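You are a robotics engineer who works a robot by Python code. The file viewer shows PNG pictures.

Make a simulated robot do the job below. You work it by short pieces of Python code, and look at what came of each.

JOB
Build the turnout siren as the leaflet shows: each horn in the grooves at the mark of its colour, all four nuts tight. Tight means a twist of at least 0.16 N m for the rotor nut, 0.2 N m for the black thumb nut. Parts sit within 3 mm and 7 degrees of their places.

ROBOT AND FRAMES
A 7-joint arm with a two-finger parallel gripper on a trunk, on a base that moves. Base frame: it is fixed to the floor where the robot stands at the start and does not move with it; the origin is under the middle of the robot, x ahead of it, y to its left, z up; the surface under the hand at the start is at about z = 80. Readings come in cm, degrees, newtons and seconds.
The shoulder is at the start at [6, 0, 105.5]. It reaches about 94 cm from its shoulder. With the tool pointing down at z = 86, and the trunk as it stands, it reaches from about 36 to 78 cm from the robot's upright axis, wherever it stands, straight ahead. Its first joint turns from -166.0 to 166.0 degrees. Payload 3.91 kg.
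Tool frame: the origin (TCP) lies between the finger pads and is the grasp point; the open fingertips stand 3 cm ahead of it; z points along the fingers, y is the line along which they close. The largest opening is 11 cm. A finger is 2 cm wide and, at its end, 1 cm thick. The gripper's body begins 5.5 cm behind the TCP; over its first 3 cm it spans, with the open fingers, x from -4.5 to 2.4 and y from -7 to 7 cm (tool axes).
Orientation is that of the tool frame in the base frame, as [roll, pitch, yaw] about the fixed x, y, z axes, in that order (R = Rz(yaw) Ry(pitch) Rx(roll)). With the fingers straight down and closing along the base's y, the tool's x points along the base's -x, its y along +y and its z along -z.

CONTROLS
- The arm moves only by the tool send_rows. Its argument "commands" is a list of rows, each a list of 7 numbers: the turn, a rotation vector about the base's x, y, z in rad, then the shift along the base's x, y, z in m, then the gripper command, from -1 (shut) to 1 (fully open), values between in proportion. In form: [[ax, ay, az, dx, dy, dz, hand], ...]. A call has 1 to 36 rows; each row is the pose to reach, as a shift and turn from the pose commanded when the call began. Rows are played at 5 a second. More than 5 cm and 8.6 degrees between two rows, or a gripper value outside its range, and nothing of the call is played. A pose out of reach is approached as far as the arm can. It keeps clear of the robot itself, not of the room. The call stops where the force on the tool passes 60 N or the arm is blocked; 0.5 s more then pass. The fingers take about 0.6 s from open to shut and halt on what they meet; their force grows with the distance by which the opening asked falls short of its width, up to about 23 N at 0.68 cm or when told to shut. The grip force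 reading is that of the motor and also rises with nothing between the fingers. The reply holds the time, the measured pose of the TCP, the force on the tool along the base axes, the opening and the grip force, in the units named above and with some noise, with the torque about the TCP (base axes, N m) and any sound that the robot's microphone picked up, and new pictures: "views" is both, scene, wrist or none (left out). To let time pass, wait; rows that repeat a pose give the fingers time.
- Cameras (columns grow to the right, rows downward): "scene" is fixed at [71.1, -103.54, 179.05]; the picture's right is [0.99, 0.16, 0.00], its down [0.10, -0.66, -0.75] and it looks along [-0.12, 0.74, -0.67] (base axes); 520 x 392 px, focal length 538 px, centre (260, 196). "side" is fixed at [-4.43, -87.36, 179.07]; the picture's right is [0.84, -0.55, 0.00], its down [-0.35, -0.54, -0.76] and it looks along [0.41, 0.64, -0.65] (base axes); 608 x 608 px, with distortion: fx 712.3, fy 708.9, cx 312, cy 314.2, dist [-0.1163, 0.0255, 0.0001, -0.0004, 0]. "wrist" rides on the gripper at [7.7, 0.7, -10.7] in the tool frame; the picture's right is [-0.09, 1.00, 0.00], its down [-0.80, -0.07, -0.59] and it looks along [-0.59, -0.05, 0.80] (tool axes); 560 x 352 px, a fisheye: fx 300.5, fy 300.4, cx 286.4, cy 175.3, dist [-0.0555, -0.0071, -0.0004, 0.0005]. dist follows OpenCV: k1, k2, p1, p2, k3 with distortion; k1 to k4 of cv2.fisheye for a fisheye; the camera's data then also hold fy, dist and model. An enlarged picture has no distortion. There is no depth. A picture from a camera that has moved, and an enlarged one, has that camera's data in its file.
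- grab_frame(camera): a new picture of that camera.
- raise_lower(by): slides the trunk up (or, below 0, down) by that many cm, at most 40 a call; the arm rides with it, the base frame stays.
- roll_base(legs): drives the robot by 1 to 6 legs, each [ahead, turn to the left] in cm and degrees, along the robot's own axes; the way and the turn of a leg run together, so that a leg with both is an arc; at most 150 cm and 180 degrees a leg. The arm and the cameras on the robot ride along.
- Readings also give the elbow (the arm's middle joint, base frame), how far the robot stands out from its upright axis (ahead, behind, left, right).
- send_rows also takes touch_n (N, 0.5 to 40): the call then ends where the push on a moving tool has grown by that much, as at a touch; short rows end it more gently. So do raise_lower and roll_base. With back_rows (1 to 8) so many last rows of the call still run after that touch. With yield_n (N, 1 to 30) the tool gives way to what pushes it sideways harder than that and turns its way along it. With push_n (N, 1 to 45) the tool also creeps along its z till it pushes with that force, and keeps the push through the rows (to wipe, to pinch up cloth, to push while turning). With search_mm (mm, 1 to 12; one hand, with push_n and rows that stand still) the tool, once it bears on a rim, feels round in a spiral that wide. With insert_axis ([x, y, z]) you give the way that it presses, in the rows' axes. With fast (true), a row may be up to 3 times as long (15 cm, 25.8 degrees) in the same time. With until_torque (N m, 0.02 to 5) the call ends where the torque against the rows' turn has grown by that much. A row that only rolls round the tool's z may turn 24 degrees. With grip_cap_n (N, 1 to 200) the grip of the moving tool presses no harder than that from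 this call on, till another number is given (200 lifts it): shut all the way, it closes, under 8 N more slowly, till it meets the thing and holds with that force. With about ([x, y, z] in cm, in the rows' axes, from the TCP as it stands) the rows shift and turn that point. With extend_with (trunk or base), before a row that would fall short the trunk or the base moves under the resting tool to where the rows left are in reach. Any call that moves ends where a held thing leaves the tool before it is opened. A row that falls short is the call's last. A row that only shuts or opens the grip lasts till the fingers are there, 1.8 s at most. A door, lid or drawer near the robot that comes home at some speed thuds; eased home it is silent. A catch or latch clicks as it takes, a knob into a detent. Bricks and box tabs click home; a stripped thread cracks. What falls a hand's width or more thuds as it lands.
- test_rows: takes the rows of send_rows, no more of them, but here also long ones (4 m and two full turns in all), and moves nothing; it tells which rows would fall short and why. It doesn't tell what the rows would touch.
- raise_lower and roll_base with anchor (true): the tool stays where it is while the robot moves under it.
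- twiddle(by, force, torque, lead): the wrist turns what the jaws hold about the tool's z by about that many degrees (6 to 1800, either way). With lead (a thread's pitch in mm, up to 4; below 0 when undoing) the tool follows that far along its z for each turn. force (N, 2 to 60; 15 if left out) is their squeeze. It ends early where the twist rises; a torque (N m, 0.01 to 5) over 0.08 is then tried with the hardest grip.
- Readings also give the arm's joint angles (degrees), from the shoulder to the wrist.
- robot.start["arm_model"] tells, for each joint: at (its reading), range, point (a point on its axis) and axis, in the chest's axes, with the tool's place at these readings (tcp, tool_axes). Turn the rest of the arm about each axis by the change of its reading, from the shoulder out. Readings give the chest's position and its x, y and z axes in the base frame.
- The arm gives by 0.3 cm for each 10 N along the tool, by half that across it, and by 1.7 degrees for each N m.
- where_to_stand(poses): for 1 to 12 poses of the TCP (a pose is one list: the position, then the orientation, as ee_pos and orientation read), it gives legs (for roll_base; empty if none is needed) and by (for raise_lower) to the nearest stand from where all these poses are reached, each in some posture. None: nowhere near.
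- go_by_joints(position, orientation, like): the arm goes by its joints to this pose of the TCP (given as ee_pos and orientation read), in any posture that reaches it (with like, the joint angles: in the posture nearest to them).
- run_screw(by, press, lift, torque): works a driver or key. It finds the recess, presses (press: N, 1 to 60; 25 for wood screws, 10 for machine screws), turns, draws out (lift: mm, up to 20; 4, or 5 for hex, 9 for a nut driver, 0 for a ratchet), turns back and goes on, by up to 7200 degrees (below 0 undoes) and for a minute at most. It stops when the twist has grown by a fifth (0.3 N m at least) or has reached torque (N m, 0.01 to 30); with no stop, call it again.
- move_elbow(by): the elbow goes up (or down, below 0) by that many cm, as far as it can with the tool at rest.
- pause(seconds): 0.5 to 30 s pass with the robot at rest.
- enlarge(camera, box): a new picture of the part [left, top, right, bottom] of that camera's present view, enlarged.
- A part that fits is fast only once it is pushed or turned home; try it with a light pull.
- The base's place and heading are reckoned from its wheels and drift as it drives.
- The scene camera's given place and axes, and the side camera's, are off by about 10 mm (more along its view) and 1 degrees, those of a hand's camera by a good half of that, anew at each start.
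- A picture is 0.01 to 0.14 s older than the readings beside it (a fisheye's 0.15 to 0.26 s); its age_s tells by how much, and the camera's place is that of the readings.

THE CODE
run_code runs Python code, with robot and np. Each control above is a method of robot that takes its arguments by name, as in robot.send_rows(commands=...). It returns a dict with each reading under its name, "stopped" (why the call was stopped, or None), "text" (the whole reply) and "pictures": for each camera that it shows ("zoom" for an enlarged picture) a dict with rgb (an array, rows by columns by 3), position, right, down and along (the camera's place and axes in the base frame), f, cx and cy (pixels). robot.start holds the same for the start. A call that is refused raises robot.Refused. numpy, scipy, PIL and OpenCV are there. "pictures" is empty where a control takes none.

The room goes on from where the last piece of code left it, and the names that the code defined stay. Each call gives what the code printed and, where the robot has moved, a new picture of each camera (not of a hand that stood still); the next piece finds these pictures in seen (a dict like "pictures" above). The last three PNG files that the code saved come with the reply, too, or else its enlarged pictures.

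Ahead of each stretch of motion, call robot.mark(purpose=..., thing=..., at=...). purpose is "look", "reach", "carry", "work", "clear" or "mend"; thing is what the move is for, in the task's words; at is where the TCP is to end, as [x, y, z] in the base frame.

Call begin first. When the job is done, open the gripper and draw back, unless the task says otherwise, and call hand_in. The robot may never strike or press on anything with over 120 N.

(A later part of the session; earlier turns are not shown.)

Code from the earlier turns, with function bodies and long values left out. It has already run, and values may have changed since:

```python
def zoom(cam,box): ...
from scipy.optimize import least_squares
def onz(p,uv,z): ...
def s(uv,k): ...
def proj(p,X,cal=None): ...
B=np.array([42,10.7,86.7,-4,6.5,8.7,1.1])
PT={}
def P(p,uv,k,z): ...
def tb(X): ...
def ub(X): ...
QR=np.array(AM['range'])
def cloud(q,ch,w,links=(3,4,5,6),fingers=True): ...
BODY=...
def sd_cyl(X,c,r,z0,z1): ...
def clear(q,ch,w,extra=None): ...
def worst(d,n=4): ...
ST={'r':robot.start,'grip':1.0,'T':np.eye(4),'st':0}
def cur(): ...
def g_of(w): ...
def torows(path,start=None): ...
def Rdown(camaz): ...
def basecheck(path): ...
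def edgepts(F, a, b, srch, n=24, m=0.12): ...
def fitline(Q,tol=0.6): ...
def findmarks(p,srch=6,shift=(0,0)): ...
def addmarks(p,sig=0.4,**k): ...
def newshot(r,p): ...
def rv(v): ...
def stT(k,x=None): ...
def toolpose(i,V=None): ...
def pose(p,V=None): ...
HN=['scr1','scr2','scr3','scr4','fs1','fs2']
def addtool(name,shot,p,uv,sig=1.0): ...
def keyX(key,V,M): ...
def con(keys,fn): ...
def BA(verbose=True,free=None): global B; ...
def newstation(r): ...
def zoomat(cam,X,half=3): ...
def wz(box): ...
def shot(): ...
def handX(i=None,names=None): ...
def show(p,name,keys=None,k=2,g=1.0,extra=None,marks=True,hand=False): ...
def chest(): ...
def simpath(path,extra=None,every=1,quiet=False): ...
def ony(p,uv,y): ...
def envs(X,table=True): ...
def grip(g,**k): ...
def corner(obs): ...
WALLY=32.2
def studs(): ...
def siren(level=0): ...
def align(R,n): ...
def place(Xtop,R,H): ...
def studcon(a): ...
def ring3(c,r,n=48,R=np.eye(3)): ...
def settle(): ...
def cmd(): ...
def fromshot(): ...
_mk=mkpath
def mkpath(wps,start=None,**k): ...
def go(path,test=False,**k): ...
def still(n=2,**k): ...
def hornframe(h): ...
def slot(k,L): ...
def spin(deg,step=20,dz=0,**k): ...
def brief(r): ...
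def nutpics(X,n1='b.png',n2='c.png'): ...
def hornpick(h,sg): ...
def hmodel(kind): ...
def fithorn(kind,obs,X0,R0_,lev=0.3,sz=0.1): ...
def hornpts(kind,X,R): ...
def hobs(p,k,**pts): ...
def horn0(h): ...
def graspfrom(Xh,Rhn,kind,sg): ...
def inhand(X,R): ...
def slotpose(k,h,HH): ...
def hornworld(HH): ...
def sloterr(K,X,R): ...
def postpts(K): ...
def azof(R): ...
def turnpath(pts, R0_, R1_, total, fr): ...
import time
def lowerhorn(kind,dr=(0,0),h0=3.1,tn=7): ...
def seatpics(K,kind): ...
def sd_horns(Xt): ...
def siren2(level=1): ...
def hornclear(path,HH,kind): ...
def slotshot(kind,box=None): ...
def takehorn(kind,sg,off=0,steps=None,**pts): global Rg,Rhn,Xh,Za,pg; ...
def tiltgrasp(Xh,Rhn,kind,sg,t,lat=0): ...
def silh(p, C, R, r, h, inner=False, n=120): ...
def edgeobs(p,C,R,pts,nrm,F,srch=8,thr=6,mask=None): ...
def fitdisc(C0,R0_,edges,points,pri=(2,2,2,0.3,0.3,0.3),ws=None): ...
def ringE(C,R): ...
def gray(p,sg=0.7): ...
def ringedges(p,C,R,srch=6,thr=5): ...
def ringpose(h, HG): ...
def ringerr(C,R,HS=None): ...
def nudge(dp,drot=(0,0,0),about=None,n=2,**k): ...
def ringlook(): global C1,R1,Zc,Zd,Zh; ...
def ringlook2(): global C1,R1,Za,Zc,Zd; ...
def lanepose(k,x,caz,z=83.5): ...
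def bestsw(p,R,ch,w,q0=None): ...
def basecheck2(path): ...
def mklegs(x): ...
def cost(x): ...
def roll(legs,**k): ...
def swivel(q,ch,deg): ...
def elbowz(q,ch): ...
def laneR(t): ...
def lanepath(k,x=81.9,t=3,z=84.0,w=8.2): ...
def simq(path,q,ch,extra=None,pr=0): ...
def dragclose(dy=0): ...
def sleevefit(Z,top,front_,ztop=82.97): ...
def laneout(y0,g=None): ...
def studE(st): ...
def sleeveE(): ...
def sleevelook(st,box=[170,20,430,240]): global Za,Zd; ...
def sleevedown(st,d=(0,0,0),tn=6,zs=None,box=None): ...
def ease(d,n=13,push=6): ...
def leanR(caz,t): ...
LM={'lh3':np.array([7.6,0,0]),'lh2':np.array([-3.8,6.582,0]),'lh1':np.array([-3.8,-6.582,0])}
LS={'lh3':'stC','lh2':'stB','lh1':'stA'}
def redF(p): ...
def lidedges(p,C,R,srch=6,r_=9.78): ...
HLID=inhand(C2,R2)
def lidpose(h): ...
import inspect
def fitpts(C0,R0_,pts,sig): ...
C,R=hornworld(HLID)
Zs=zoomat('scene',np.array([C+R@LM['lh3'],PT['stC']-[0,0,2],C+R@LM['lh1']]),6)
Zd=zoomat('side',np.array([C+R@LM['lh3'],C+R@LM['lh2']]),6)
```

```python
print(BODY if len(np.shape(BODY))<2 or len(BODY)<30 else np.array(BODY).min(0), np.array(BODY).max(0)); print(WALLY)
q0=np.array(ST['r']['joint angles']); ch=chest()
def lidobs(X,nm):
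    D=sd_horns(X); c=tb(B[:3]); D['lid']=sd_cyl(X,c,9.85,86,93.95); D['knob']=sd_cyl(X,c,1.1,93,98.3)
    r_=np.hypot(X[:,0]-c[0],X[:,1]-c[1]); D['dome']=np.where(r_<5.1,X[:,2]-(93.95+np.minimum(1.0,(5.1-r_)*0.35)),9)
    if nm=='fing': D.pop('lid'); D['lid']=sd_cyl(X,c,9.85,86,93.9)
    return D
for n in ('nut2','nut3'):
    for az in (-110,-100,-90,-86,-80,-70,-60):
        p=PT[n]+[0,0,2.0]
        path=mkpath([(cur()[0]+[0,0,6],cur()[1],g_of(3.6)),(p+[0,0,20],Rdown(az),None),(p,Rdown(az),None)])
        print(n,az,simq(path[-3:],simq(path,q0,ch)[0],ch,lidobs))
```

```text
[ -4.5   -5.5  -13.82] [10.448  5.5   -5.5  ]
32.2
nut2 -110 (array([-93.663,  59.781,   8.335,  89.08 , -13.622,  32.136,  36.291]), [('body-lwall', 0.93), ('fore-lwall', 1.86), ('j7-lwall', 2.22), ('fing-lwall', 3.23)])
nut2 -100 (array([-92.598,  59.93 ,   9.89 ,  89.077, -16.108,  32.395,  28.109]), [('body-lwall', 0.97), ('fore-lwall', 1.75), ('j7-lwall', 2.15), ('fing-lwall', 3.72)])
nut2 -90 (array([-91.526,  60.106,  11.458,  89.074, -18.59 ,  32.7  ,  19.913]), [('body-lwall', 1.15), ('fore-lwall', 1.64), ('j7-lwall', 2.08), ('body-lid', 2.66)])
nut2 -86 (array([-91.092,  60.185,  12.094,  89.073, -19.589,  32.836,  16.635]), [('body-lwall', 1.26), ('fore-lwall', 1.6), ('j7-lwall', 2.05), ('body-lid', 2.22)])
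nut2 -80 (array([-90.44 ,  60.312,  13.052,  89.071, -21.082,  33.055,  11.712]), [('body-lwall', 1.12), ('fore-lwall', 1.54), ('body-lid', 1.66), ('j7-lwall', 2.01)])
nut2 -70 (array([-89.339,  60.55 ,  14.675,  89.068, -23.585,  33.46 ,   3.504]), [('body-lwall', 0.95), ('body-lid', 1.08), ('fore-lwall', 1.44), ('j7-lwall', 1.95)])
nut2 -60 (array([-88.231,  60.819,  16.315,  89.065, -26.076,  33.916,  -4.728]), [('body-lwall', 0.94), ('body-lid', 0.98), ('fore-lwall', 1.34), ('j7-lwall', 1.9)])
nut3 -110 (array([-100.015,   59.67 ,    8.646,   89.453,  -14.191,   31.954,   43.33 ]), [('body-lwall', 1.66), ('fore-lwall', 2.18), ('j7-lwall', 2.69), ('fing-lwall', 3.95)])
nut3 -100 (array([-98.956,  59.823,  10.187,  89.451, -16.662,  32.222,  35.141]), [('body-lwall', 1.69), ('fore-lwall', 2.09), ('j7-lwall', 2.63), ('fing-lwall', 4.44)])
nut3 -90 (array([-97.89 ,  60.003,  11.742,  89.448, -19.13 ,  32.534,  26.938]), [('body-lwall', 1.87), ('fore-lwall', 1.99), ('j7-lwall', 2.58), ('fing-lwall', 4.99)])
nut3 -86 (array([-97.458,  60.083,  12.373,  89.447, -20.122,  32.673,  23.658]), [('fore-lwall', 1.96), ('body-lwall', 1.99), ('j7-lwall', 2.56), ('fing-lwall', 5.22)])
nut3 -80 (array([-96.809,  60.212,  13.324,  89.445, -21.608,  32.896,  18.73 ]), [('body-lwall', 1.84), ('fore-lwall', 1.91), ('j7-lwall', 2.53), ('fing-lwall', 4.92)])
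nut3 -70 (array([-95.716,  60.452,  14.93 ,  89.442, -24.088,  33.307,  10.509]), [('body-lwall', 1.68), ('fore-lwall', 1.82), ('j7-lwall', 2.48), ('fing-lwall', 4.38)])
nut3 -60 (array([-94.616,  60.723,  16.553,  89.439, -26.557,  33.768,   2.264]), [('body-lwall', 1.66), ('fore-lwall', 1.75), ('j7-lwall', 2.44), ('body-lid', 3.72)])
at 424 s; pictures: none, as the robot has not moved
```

```python
q0=np.array(ST['r']['joint angles']); ch=chest()
Cl=cloud(q0,ch,2.1)
X_=np.vstack([ub(c) for c in Cl[2:5]])
Za=zoom('side',[165,120,305,260]); show(Za,'a.png',keys=[],k=2,marks=False,extra=X_[::2])
Zb=zoom('scene',[150,10,280,130]); show(Zb,'b.png',keys=[],k=2,marks=False,extra=X_[::2])
Zc=zoom('side',[105,285,185,345]); 
wl=ub(np.array([[x,32.2,80] for x in np.arange(24,60,1.)]+[[x,31.0,80] for x in np.arange(24,60,1.)]))
show(Zc,'c.png',keys=['nut2','nut3'],k=2,marks=False,extra=wl)
```

```text
at 424 s; pictures: a.png, b.png, c.png
```

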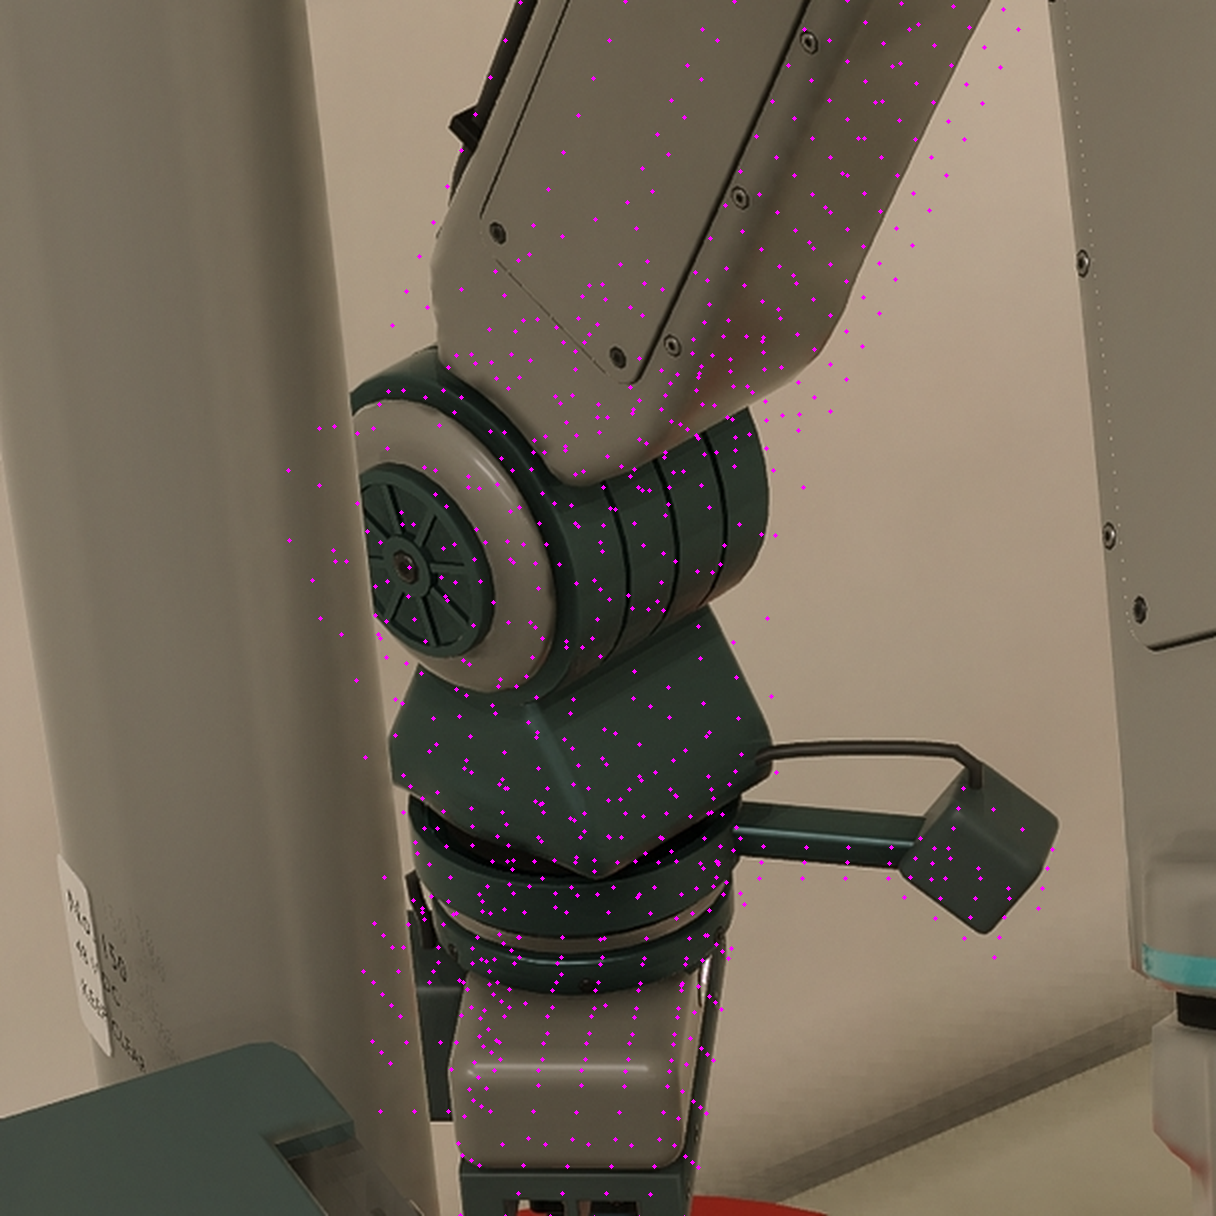

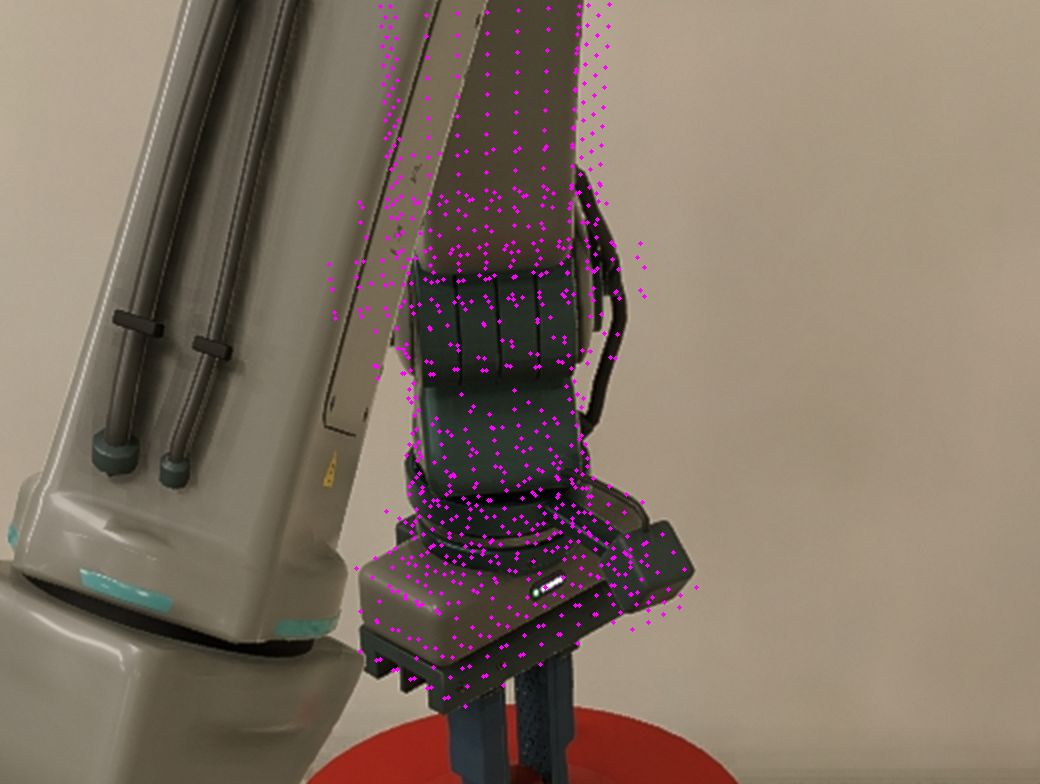

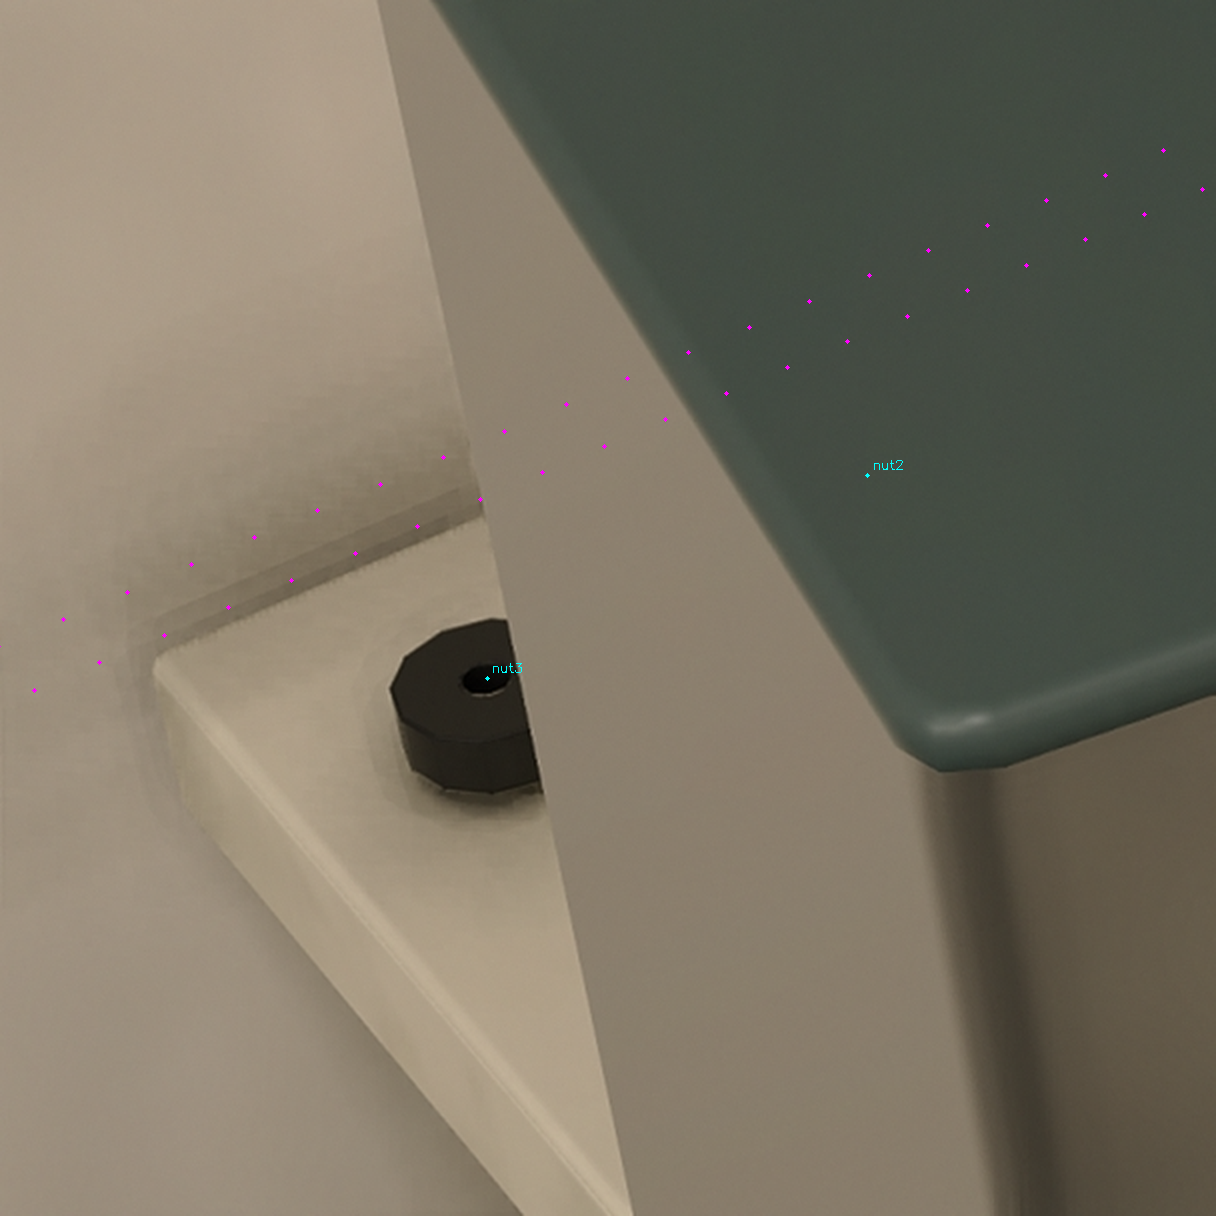

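```python
print(HN)
ST['cmd']=None
p0,R0_=cur(); AZ=-87
pg=PT['nut2'].copy(); pg[2]=83.5
hov=pg+[0.05,-0.7,4.0]
gw=g_of(3.9)
wps=turnpath([p0+[0,0,4.8],0.5*(p0+hov)*[1,1,0]+[0,0,102],hov*[1,1,0]+[0.3,-1.5,95],hov],R0_,Rdown(AZ),AZ-azof(R0_),[0,0.55,1,1])
path=mkpath(wps,g0=gw,v=4.0)
print(len(path)); q1,w=simq(path,q0,ch,lidobs,pr=2); print(w)
for sn in ('stB','stC'):
  for az in (40,20,0):
    pp=PT[sn]+[0,0,3.45]
    pth=mkpath(turnpath([pg+[0,0,10],pg+[1,-3,19],pp+[0,0,2],pp],Rdown(AZ),Rdown(az),az-AZ,[0,0.3,1,1]),start=(pg,Rdown(AZ)),g0=g_of(2.6))
    q2,w=simq(pth,q1,ch,lidobs); print(sn,az,len(pth),q2.round(0),w)
    pth=[(pp-[0,0,0.8],Rdown(a),g_of(3.5)) for a in np.arange(az,az-270,-15)]
    q3,w=simq(pth,q2,ch,lidobs); print('   spin',q3.round(0),w)
```

```text
['scr1', 'scr2', 'scr3', 'scr4', 'fs1', 'fs2']
13
0 [43.7  8.1 98.9] [-64.  27.  27. 129. -25.  29. -39.] [('fing-knob', 0.86), ('fing-dome', 0.94), ('fing-lid', 1.99)]
2 [ 43.1   9.3 102.8] [-62.  23.  31. 126. -20.  36. -39.] [('fing-knob', 1.53), ('fing-dome', 4.84), ('fing-lid', 5.89)]
4 [ 41.   13.7 102.3] [-71.  27.  26. 118. -19.  39. -22.] [('fing-knob', 4.15), ('fing-lid', 5.44), ('fing-dome', 7.88)]
6 [ 38.8  18.1 100.9] [-79.  33.  21. 110. -18.  40.  -6.] [('fing-lid', 4.01), ('fing-horn2', 8.17), ('fing-knob', 8.78)]
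8 [36.3 22.5 96.7] [-87.  41.  16. 101. -16.  40.   9.] [('fing-lid', 4.28), ('body-lwall', 5.12), ('fing-horn2', 5.27)]
10 [35.2 25.1 90.5] [-90.  51.  13.  95. -17.  36.  16.] [('body-lwall', 2.54), ('fore-lwall', 3.01), ('j7-lwall', 3.43)]
12 [35.1 25.7 87.5] [-91.  55.  12.  93. -17.  35.  16.] [('body-lwall', 1.93), ('fore-lwall', 2.39), ('j7-lwall', 2.81)]
[('fing-knob', 0.85), ('fing-dome', 0.94), ('body-lwall', 1.93), ('fing-lid', 1.99)]
stB 40 22 [-53.  41.  45. 114. -43.  43. -99.] [('body-lwall', 1.23), ('fing-lid', 1.3), ('fore-lwall', 1.68), ('j7-lwall', 2.11)]
   spin [-103.   35.  -19.  114.   19.   34.  103.] [('fing-dome', 0.3), ('fing-lid', 0.5), ('fing-knob', 3.18), ('body-knob', 4.64)]
stB 20 20 [-57.  39.  40. 114. -39.  41. -82.] [('body-lwall', 1.23), ('fing-dome', 1.25), ('fing-lid', 1.3), ('fore-lwall', 1.68)]
   spin [-107.   36.  -24.  114.   25.   35.  119.] [('fing-dome', 0.3), ('fing-lid', 0.5), ('fing-knob', 3.19), ('body-knob', 4.63)]
stB 0 17 [-60.  38.  35. 114. -34.  39. -66.] [('body-lwall', 1.23), ('fing-lid', 1.3), ('fore-lwall', 1.68), ('j7-lwall', 2.1)]
   spin [-111.   37.  -29.  114.   29.   36.  135.] [('fing-dome', 0.3), ('fing-lid', 0.5), ('fing-knob', 3.18), ('body-knob', 4.64)]
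stC 40 22 [ -37.   30.   45.  134.  -43.   31. -106.] [('fing-knob', -0.23), ('body-lwall', 1.23), ('fing-lid', 1.33), ('fore-lwall', 1.68)]
   spin [-95.  25. -21. 134.  22.  24.  88.] [('fing-dome', 0.34), ('fing-lid', 0.53), ('fing-knob', 3.18), ('body-knob', 4.68)]
stC 20 20 [-42.  28.  40. 134. -39.  30. -90.] [('fing-knob', -0.34), ('body-lwall', 1.23), ('fing-lid', 1.33), ('fore-lwall', 1.68)]
   spin [-99.  26. -26. 134.  27.  25. 103.] [('fing-dome', 0.34), ('fing-lid', 0.53), ('fing-knob', 3.19), ('body-knob', 4.66)]
stC 0 17 [-46.  27.  35. 134. -34.  28. -75.] [('fing-knob', -0.43), ('body-lwall', 1.23), ('fing-lid', 1.33), ('fore-lwall', 1.68)]
   spin [-104.   27.  -31.  134.   32.   26.  118.] [('fing-dome', 0.34), ('fing-lid', 0.53), ('fing-knob', 3.18), ('body-knob', 4.67)]
at 424 s; pictures: none, as the robot has not moved
```

```python
robot.mark(purpose='clear',thing='red lid',at=[float(v) for v in p0+[0,0,4.8]])
r=grip(gw)
ST['cmd']=None
p0,R0_=cur()
wps=turnpath([p0+[0,0,4.8],0.5*(p0+hov)*[1,1,0]+[0,0,102],hov*[1,1,0]+[0.3,-1.5,95],hov],R0_,Rdown(AZ),AZ-azof(R0_),[0,0.55,1,1])
path=mkpath(wps,g0=gw,v=3.8)
robot.mark(purpose='reach',thing='black thumb nut',at=[float(v) for v in pg])
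r=go(path); r=settle()
Zn=zoomat('wrist',ring3(PT['nut2'],1.4),14); show(Zn,'a.png',keys=['nut2'],k=2,marks=False,extra=ring3(PT['nut2'],1.33,24))
Zw=wz([60,0,520,250]); show(Zw,'b.png',keys=['nut2','nut3','stA','stB'],k=2,marks=False,extra=wl)
```

```text
t 424.7 None open 3.91 0.1 F [-0.4, 0.3, 0.3] [43.714  8.185 98.138] []
t 427.7 | tcp(table) [35.005 25.712 87.15 ] err [-0.082 -0.021 -0.35 ] [-0.11  0.21  0.4 ] | F [0.1, -0.5, 1.1] open 3.91 0.0 | q [-91.0, 54.9, 12.1, 92.4, -17.3, 34.6, 15.9] 0.8
at 428 s; pictures: scene, wrist, side, a.png, b.png
```

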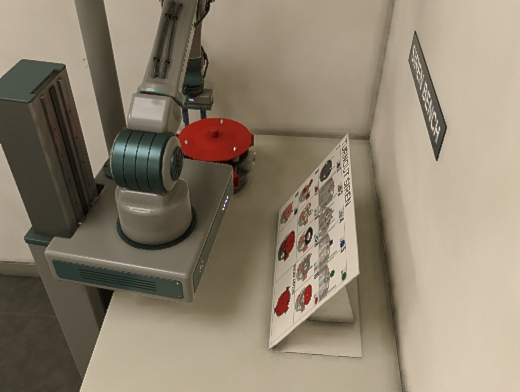

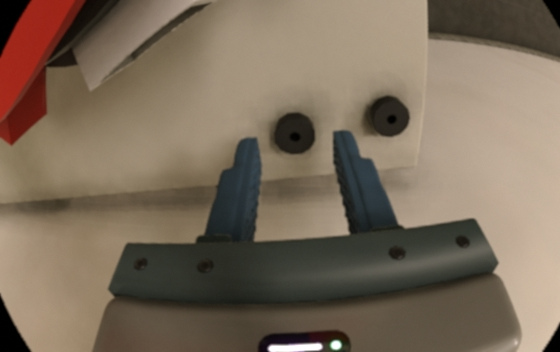

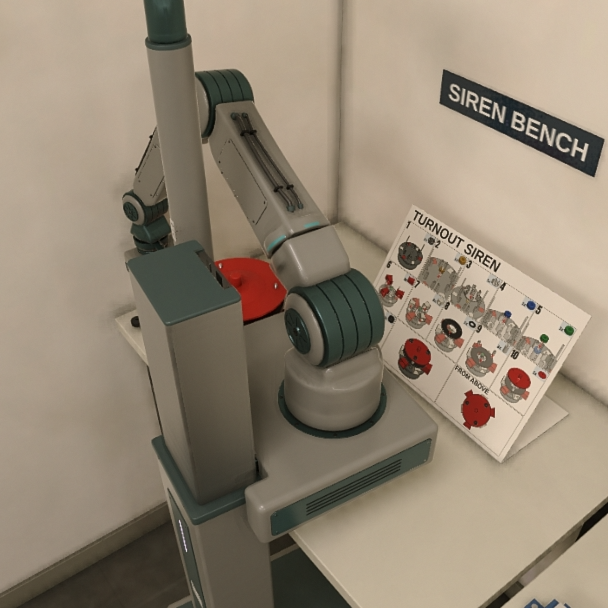

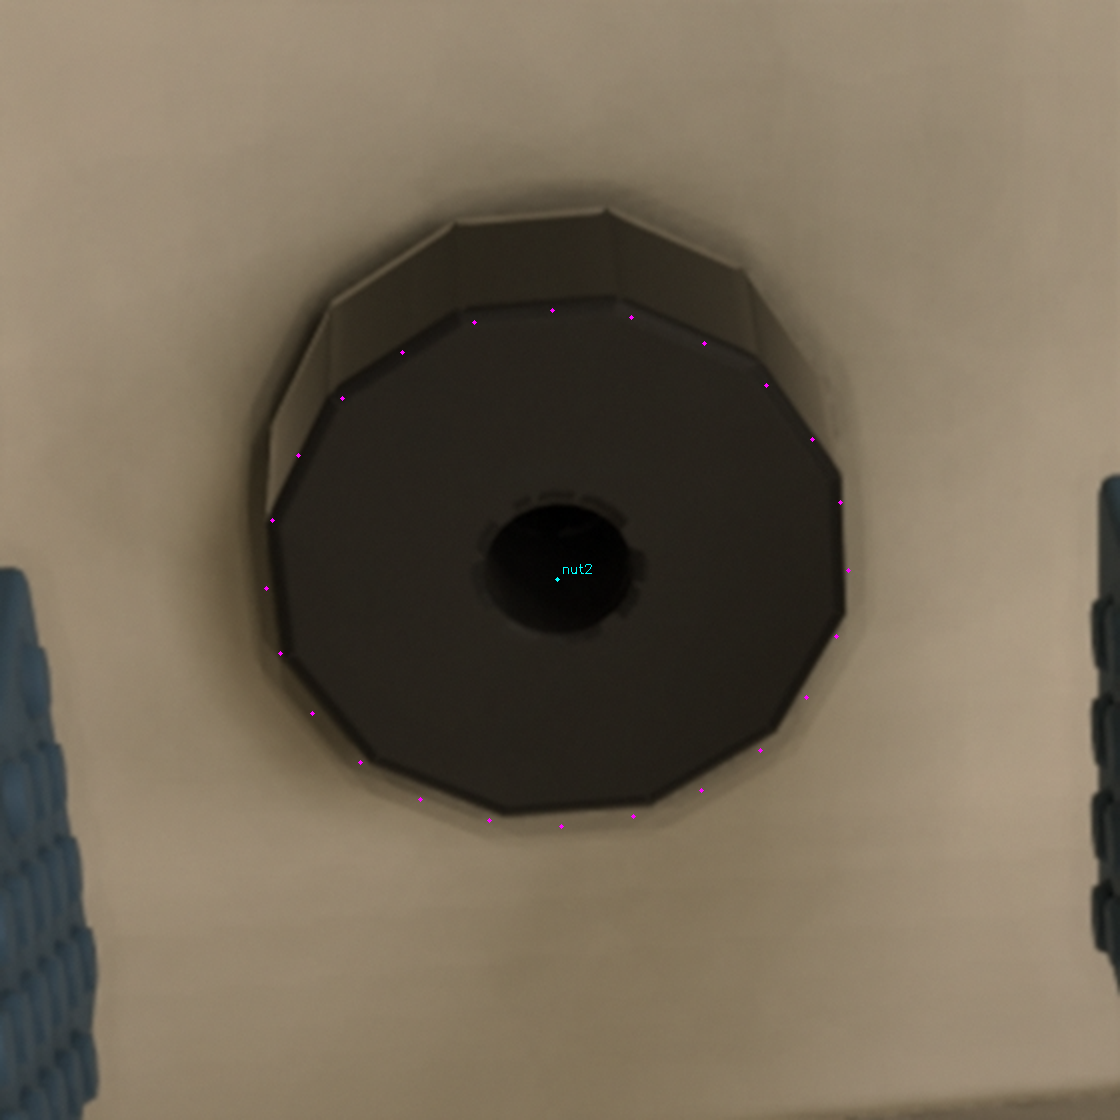

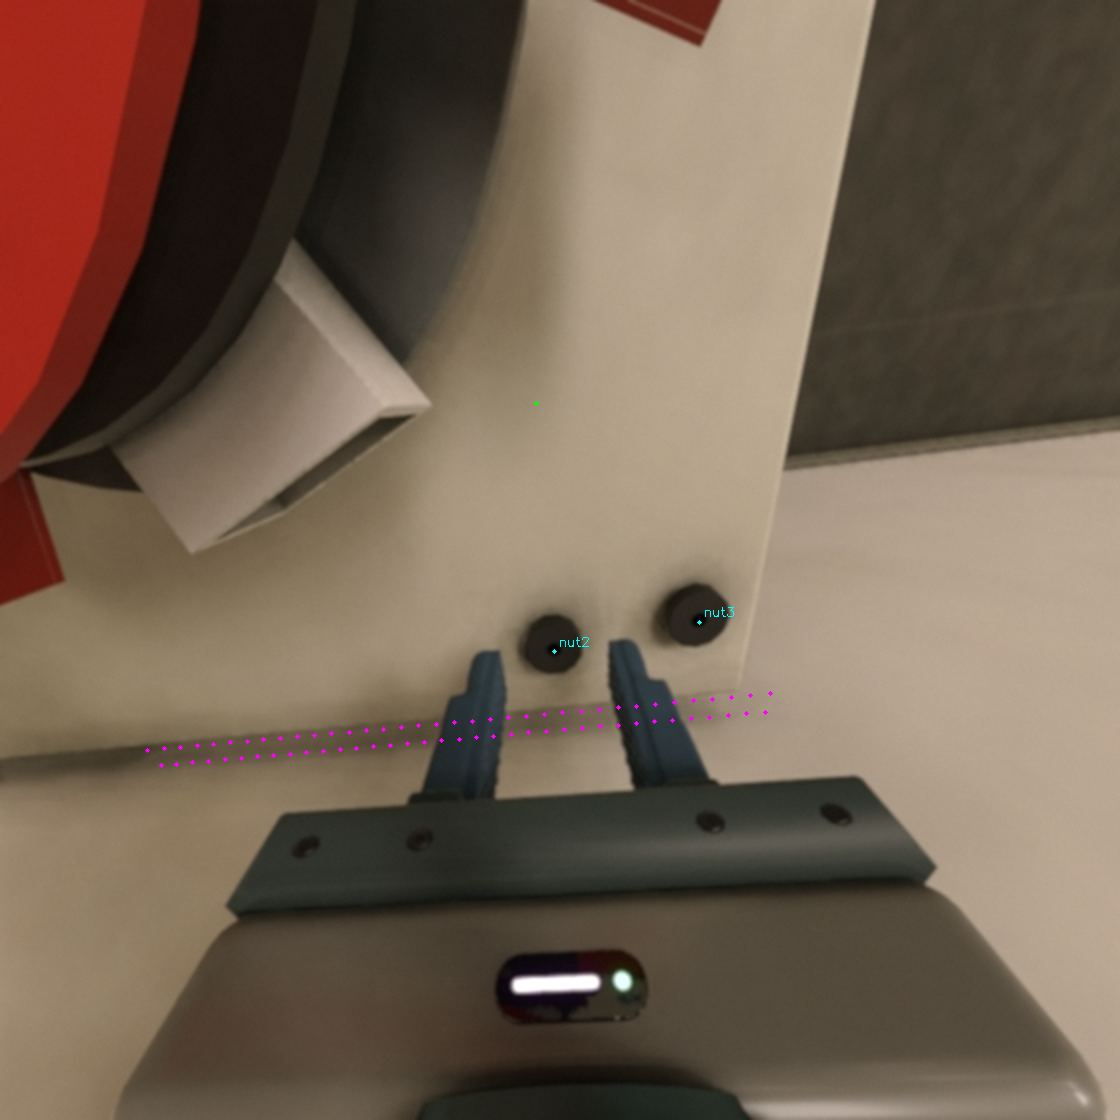

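```python
n2=P(Zn,(558.5,568),2,81.41); print(n2,tb(n2),n2-PT['nut2'])
for uv in ((790,466),(1115,428),(790,459),(1115,419)): print('floor line',tb(P(Zw,uv,2,0)),tb(P(Zw,uv,2,8)))
for uv in ((10,757),(400,720),(738,683)): print('table edge',tb(P(Zw,uv,2,80)))
V=[P(Zn,uv,2,81.41) for uv in ((271,519),(288,657),(370,761),(506,816),(655,803),(776,734),(846,614),(840,473))]
print([ (np.linalg.norm((v-n2)[:2]).round(2), np.degrees(np.arctan2(*(v-n2)[1::-1])).round(1)) for v in V], azof(cur()[1]))
print(cur()[0],cmd()[0],toolpose(ST['shot'])[0])
Zn3=zoomat('wrist',ring3(PT['nut3'],1.4),14); show(Zn3,'a.png',keys=['nut3'],k=2,marks=False,extra=ring3(PT['nut3'],1.33,24))
```

```text
[32.953 28.99  81.41 ] [35.08  26.377 81.41 ] [-0.008 -0.053 -0.004]
floor line [-15.411  33.487   0.   ] [-11.33   32.164   8.   ]
floor line [-77.684  33.728  -0.   ] [-68.535  32.385   8.   ]
floor line [-15.118  32.2     0.   ] [-11.061  30.981   8.   ]
floor line [-76.676  32.141   0.   ] [-67.609  30.927   8.   ]
table edge [67.254 30.609 80.   ]
table edge [43.897 30.52  80.   ]
table edge [25.777 30.136 80.   ]
[(np.float64(1.33), np.float64(-12.8)), (np.float64(1.33), np.float64(18.5)), (np.float64(1.34), np.float64(47.8)), (np.float64(1.35), np.float64(78.5)), (np.float64(1.35), np.float64(109.0)), (np.float64(1.36), np.float64(137.8)), (np.float64(1.35), np.float64(167.8)), (np.float64(1.35), np.float64(-161.0))] -86.60298715247986
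[32.94  28.292 87.16 ] [33.011 28.343 87.5  ] [32.965 28.228 87.224]
at 428 s; pictures: a.png
```

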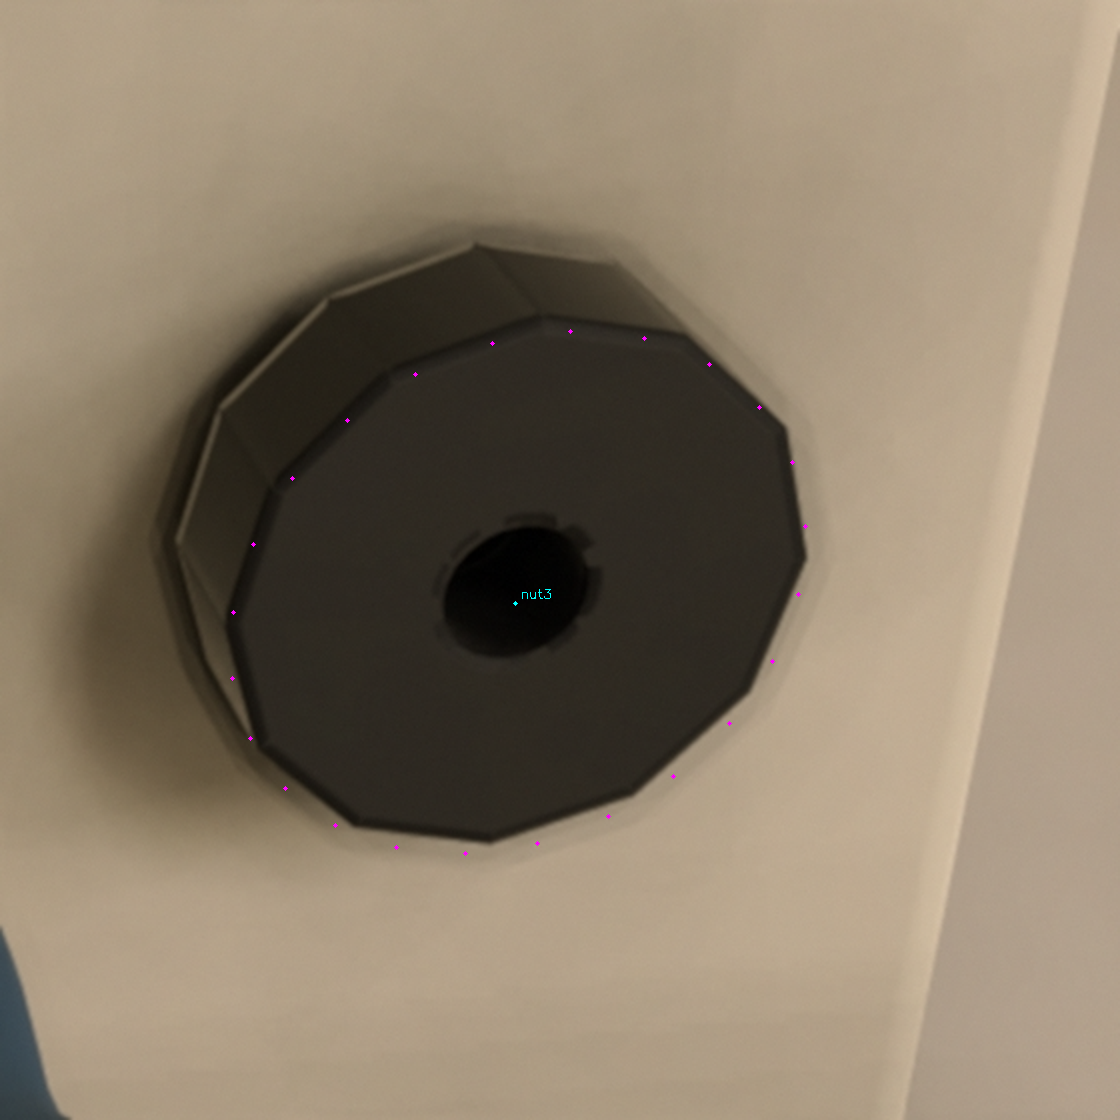

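```python
n3=P(Zn3,(517,592),2,81.41); V=[P(Zn3,uv,2,81.41) for uv in ((257,745),(354,826),(491,843),(634,796),(750,692),(807,558),(787,427))]
print(n3,[ (np.linalg.norm((v-n3)[:2]).round(2), np.degrees(np.arctan2(*(v-n3)[1::-1])).round(1)) for v in V])
tp=toolpose(ST['shot'])[0]; pc,Rc_=cmd()
d=np.r_[n2[:2],83.55]-tp+[0,-0.03,0]
path=mkpath([(pc+d*[1,1,0.55],Rc_,None),(pc+d,Rc_,None)],v=1.5,blend=0.8,ease=1.5)
print(len(path))
r=go(path,touch_n=6); time.sleep(0.3); shot()
Zn=wz([235,105,365,220]); show(Zn,'a.png',keys=['nut2'],k=2,marks=False,extra=np.vstack([ring3(n2,1.33,24),np.r_[toolpose(ST['shot'])[0][:2],81.41]]))
print(toolpose(ST['shot'])[0]-n2)
```

```text
[26.635 27.772 81.41 ] [(np.float64(1.35), np.float64(34.4)), (np.float64(1.34), np.float64(64.9)), (np.float64(1.34), np.float64(95.1)), (np.float64(1.35), np.float64(125.1)), (np.float64(1.34), np.float64(155.3)), (np.float64(1.34), np.float64(-174.6)), (np.float64(1.34), np.float64(-144.4))]
5
t 430.3 | tcp(table) [35.079 26.459 83.63 ] err [-0.054 -0.003 -0.195] [-0.01  0.12  0.4 ] | F [-0.4, 0.5, -0.4] open 3.91 0.0 | q [-91.6, 59.9, 11.3, 89.1, -17.9, 32.9, 16.0] 0.8
[-0.022  0.006  2.225]
at 430 s; pictures: scene, wrist, side, a.png
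```

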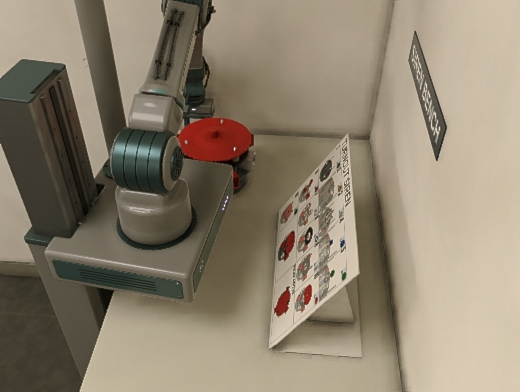

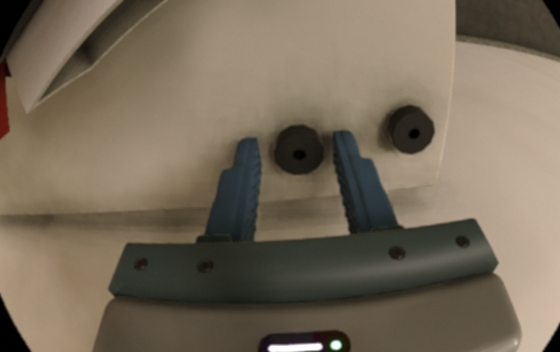

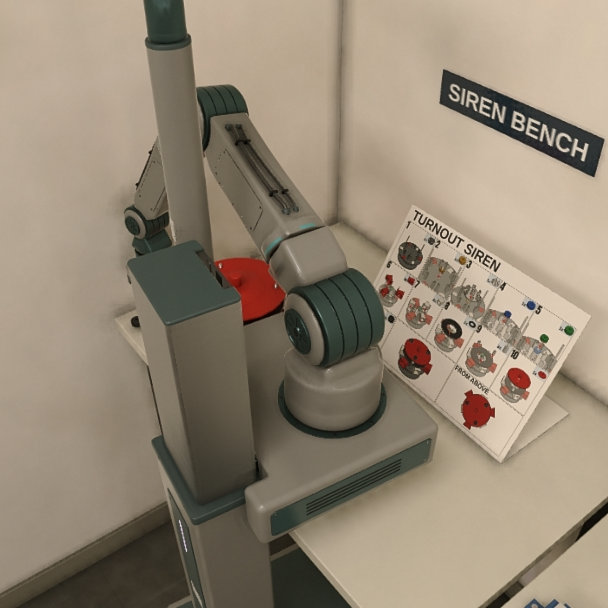

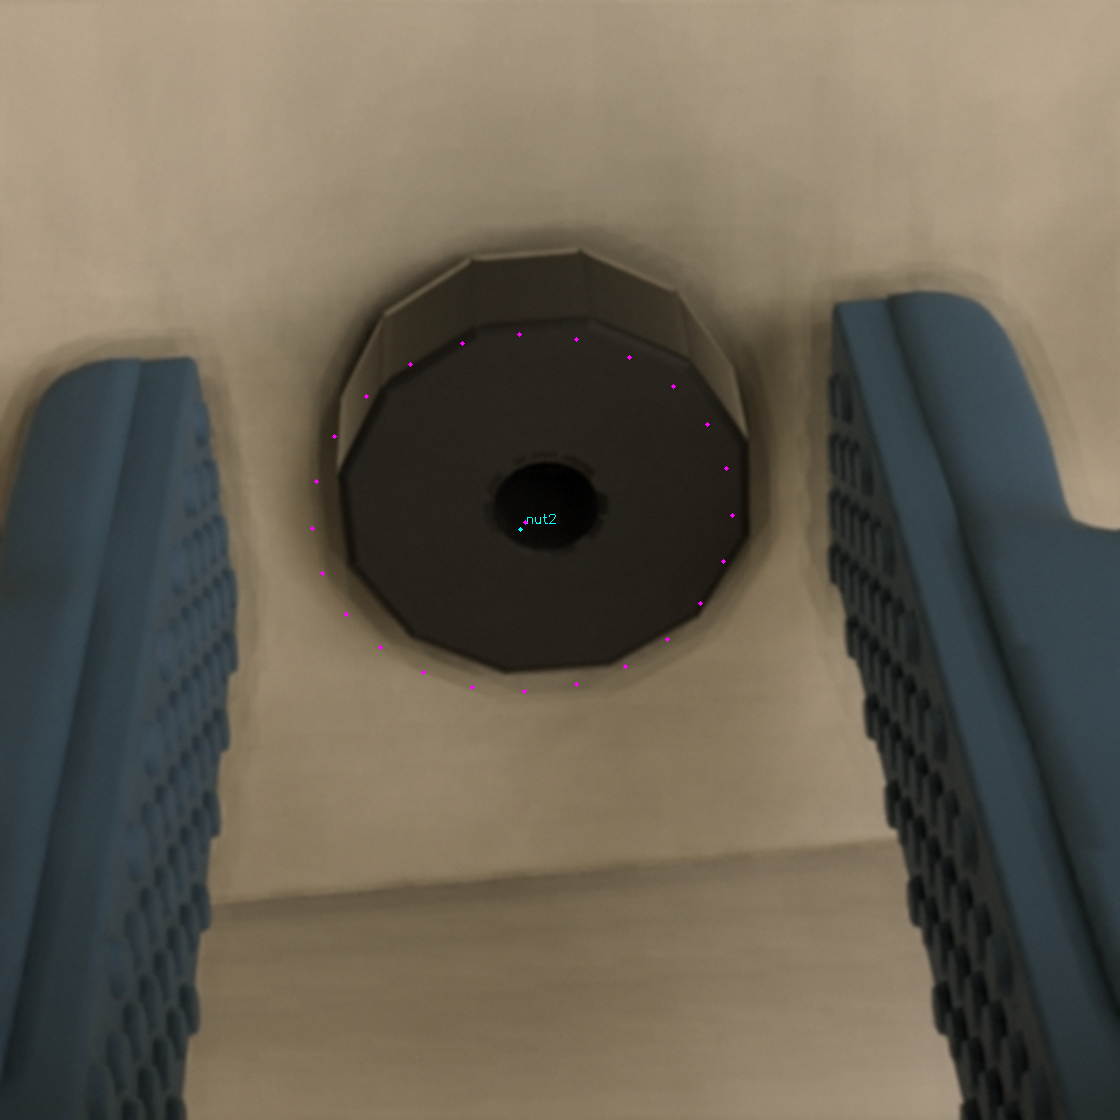

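```python
def nutfit(Z,uvs,hole=None,r=1.345,zfix=None):
    tp,tR=toolpose(ST['shot']); uvs=[s(u,2) for u in uvs]
    z0=(tp+tR@[0,0,2.2])[2] if zfix is None else zfix
    V=np.array([onz(Z,u,z0) for u in uvs]); c0=onz(Z,s(hole,2),z0); a=np.degrees(np.arctan2(V[:,1]-c0[1],V[:,0]-c0[0]))
    ph=np.degrees(np.angle(np.mean(np.exp(1j*np.radians(a*12)))))/12; kk=np.round((a-ph)/30)
    def res(x):
        A=np.radians(x[3]+30*kk); X=x[:3]+r*np.c_[np.cos(A),np.sin(A),0*A]
        return np.r_[(proj(Z,X)-np.array(uvs)).ravel(),proj(Z,x[:3])[0]-s(hole,2),0 if zfix is None else (x[2]-zfix)*300]
    o=least_squares(res,np.r_[c0,ph]); print('nut top',o.x[:3].round(3),'vertex az',round(o.x[3],1),'rms',np.sqrt(np.mean(o.fun**2)).round(2),'in tool',(tR.T@(o.x[:3]-tp)).round(3)); return o.x[:3]
nf=nutfit(Zn,[(339,480),(350,566),(413,637),(506,674),(612,664),(699,615),(749,535),(748,440)],(546,506))
Zn3=zoomat('wrist',ring3(PT['nut3'],1.4),14); show(Zn3,'a.png',keys=['nut3'],k=2,marks=False,extra=ring3(n3,1.33,24))
Zd=zoom('side',[118,180,188,265]); show(Zd,'b.png',keys=[],k=2,marks=False,extra=np.vstack([ub(c) for c in cloud(np.array(ST['r']['joint angles']),chest(),3.9)[2:5]])[::3])
Zs=zoom('scene',[170,75,230,135]); show(Zs,'c.png',keys=[],k=2,marks=False,hand=True)
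```

```text
nut top [32.791 29.028 81.167] vertex az -11.4 rms 0.62 in tool [-0.043  0.133  2.468]
at 430 s; pictures: a.png, b.png, c.png
```

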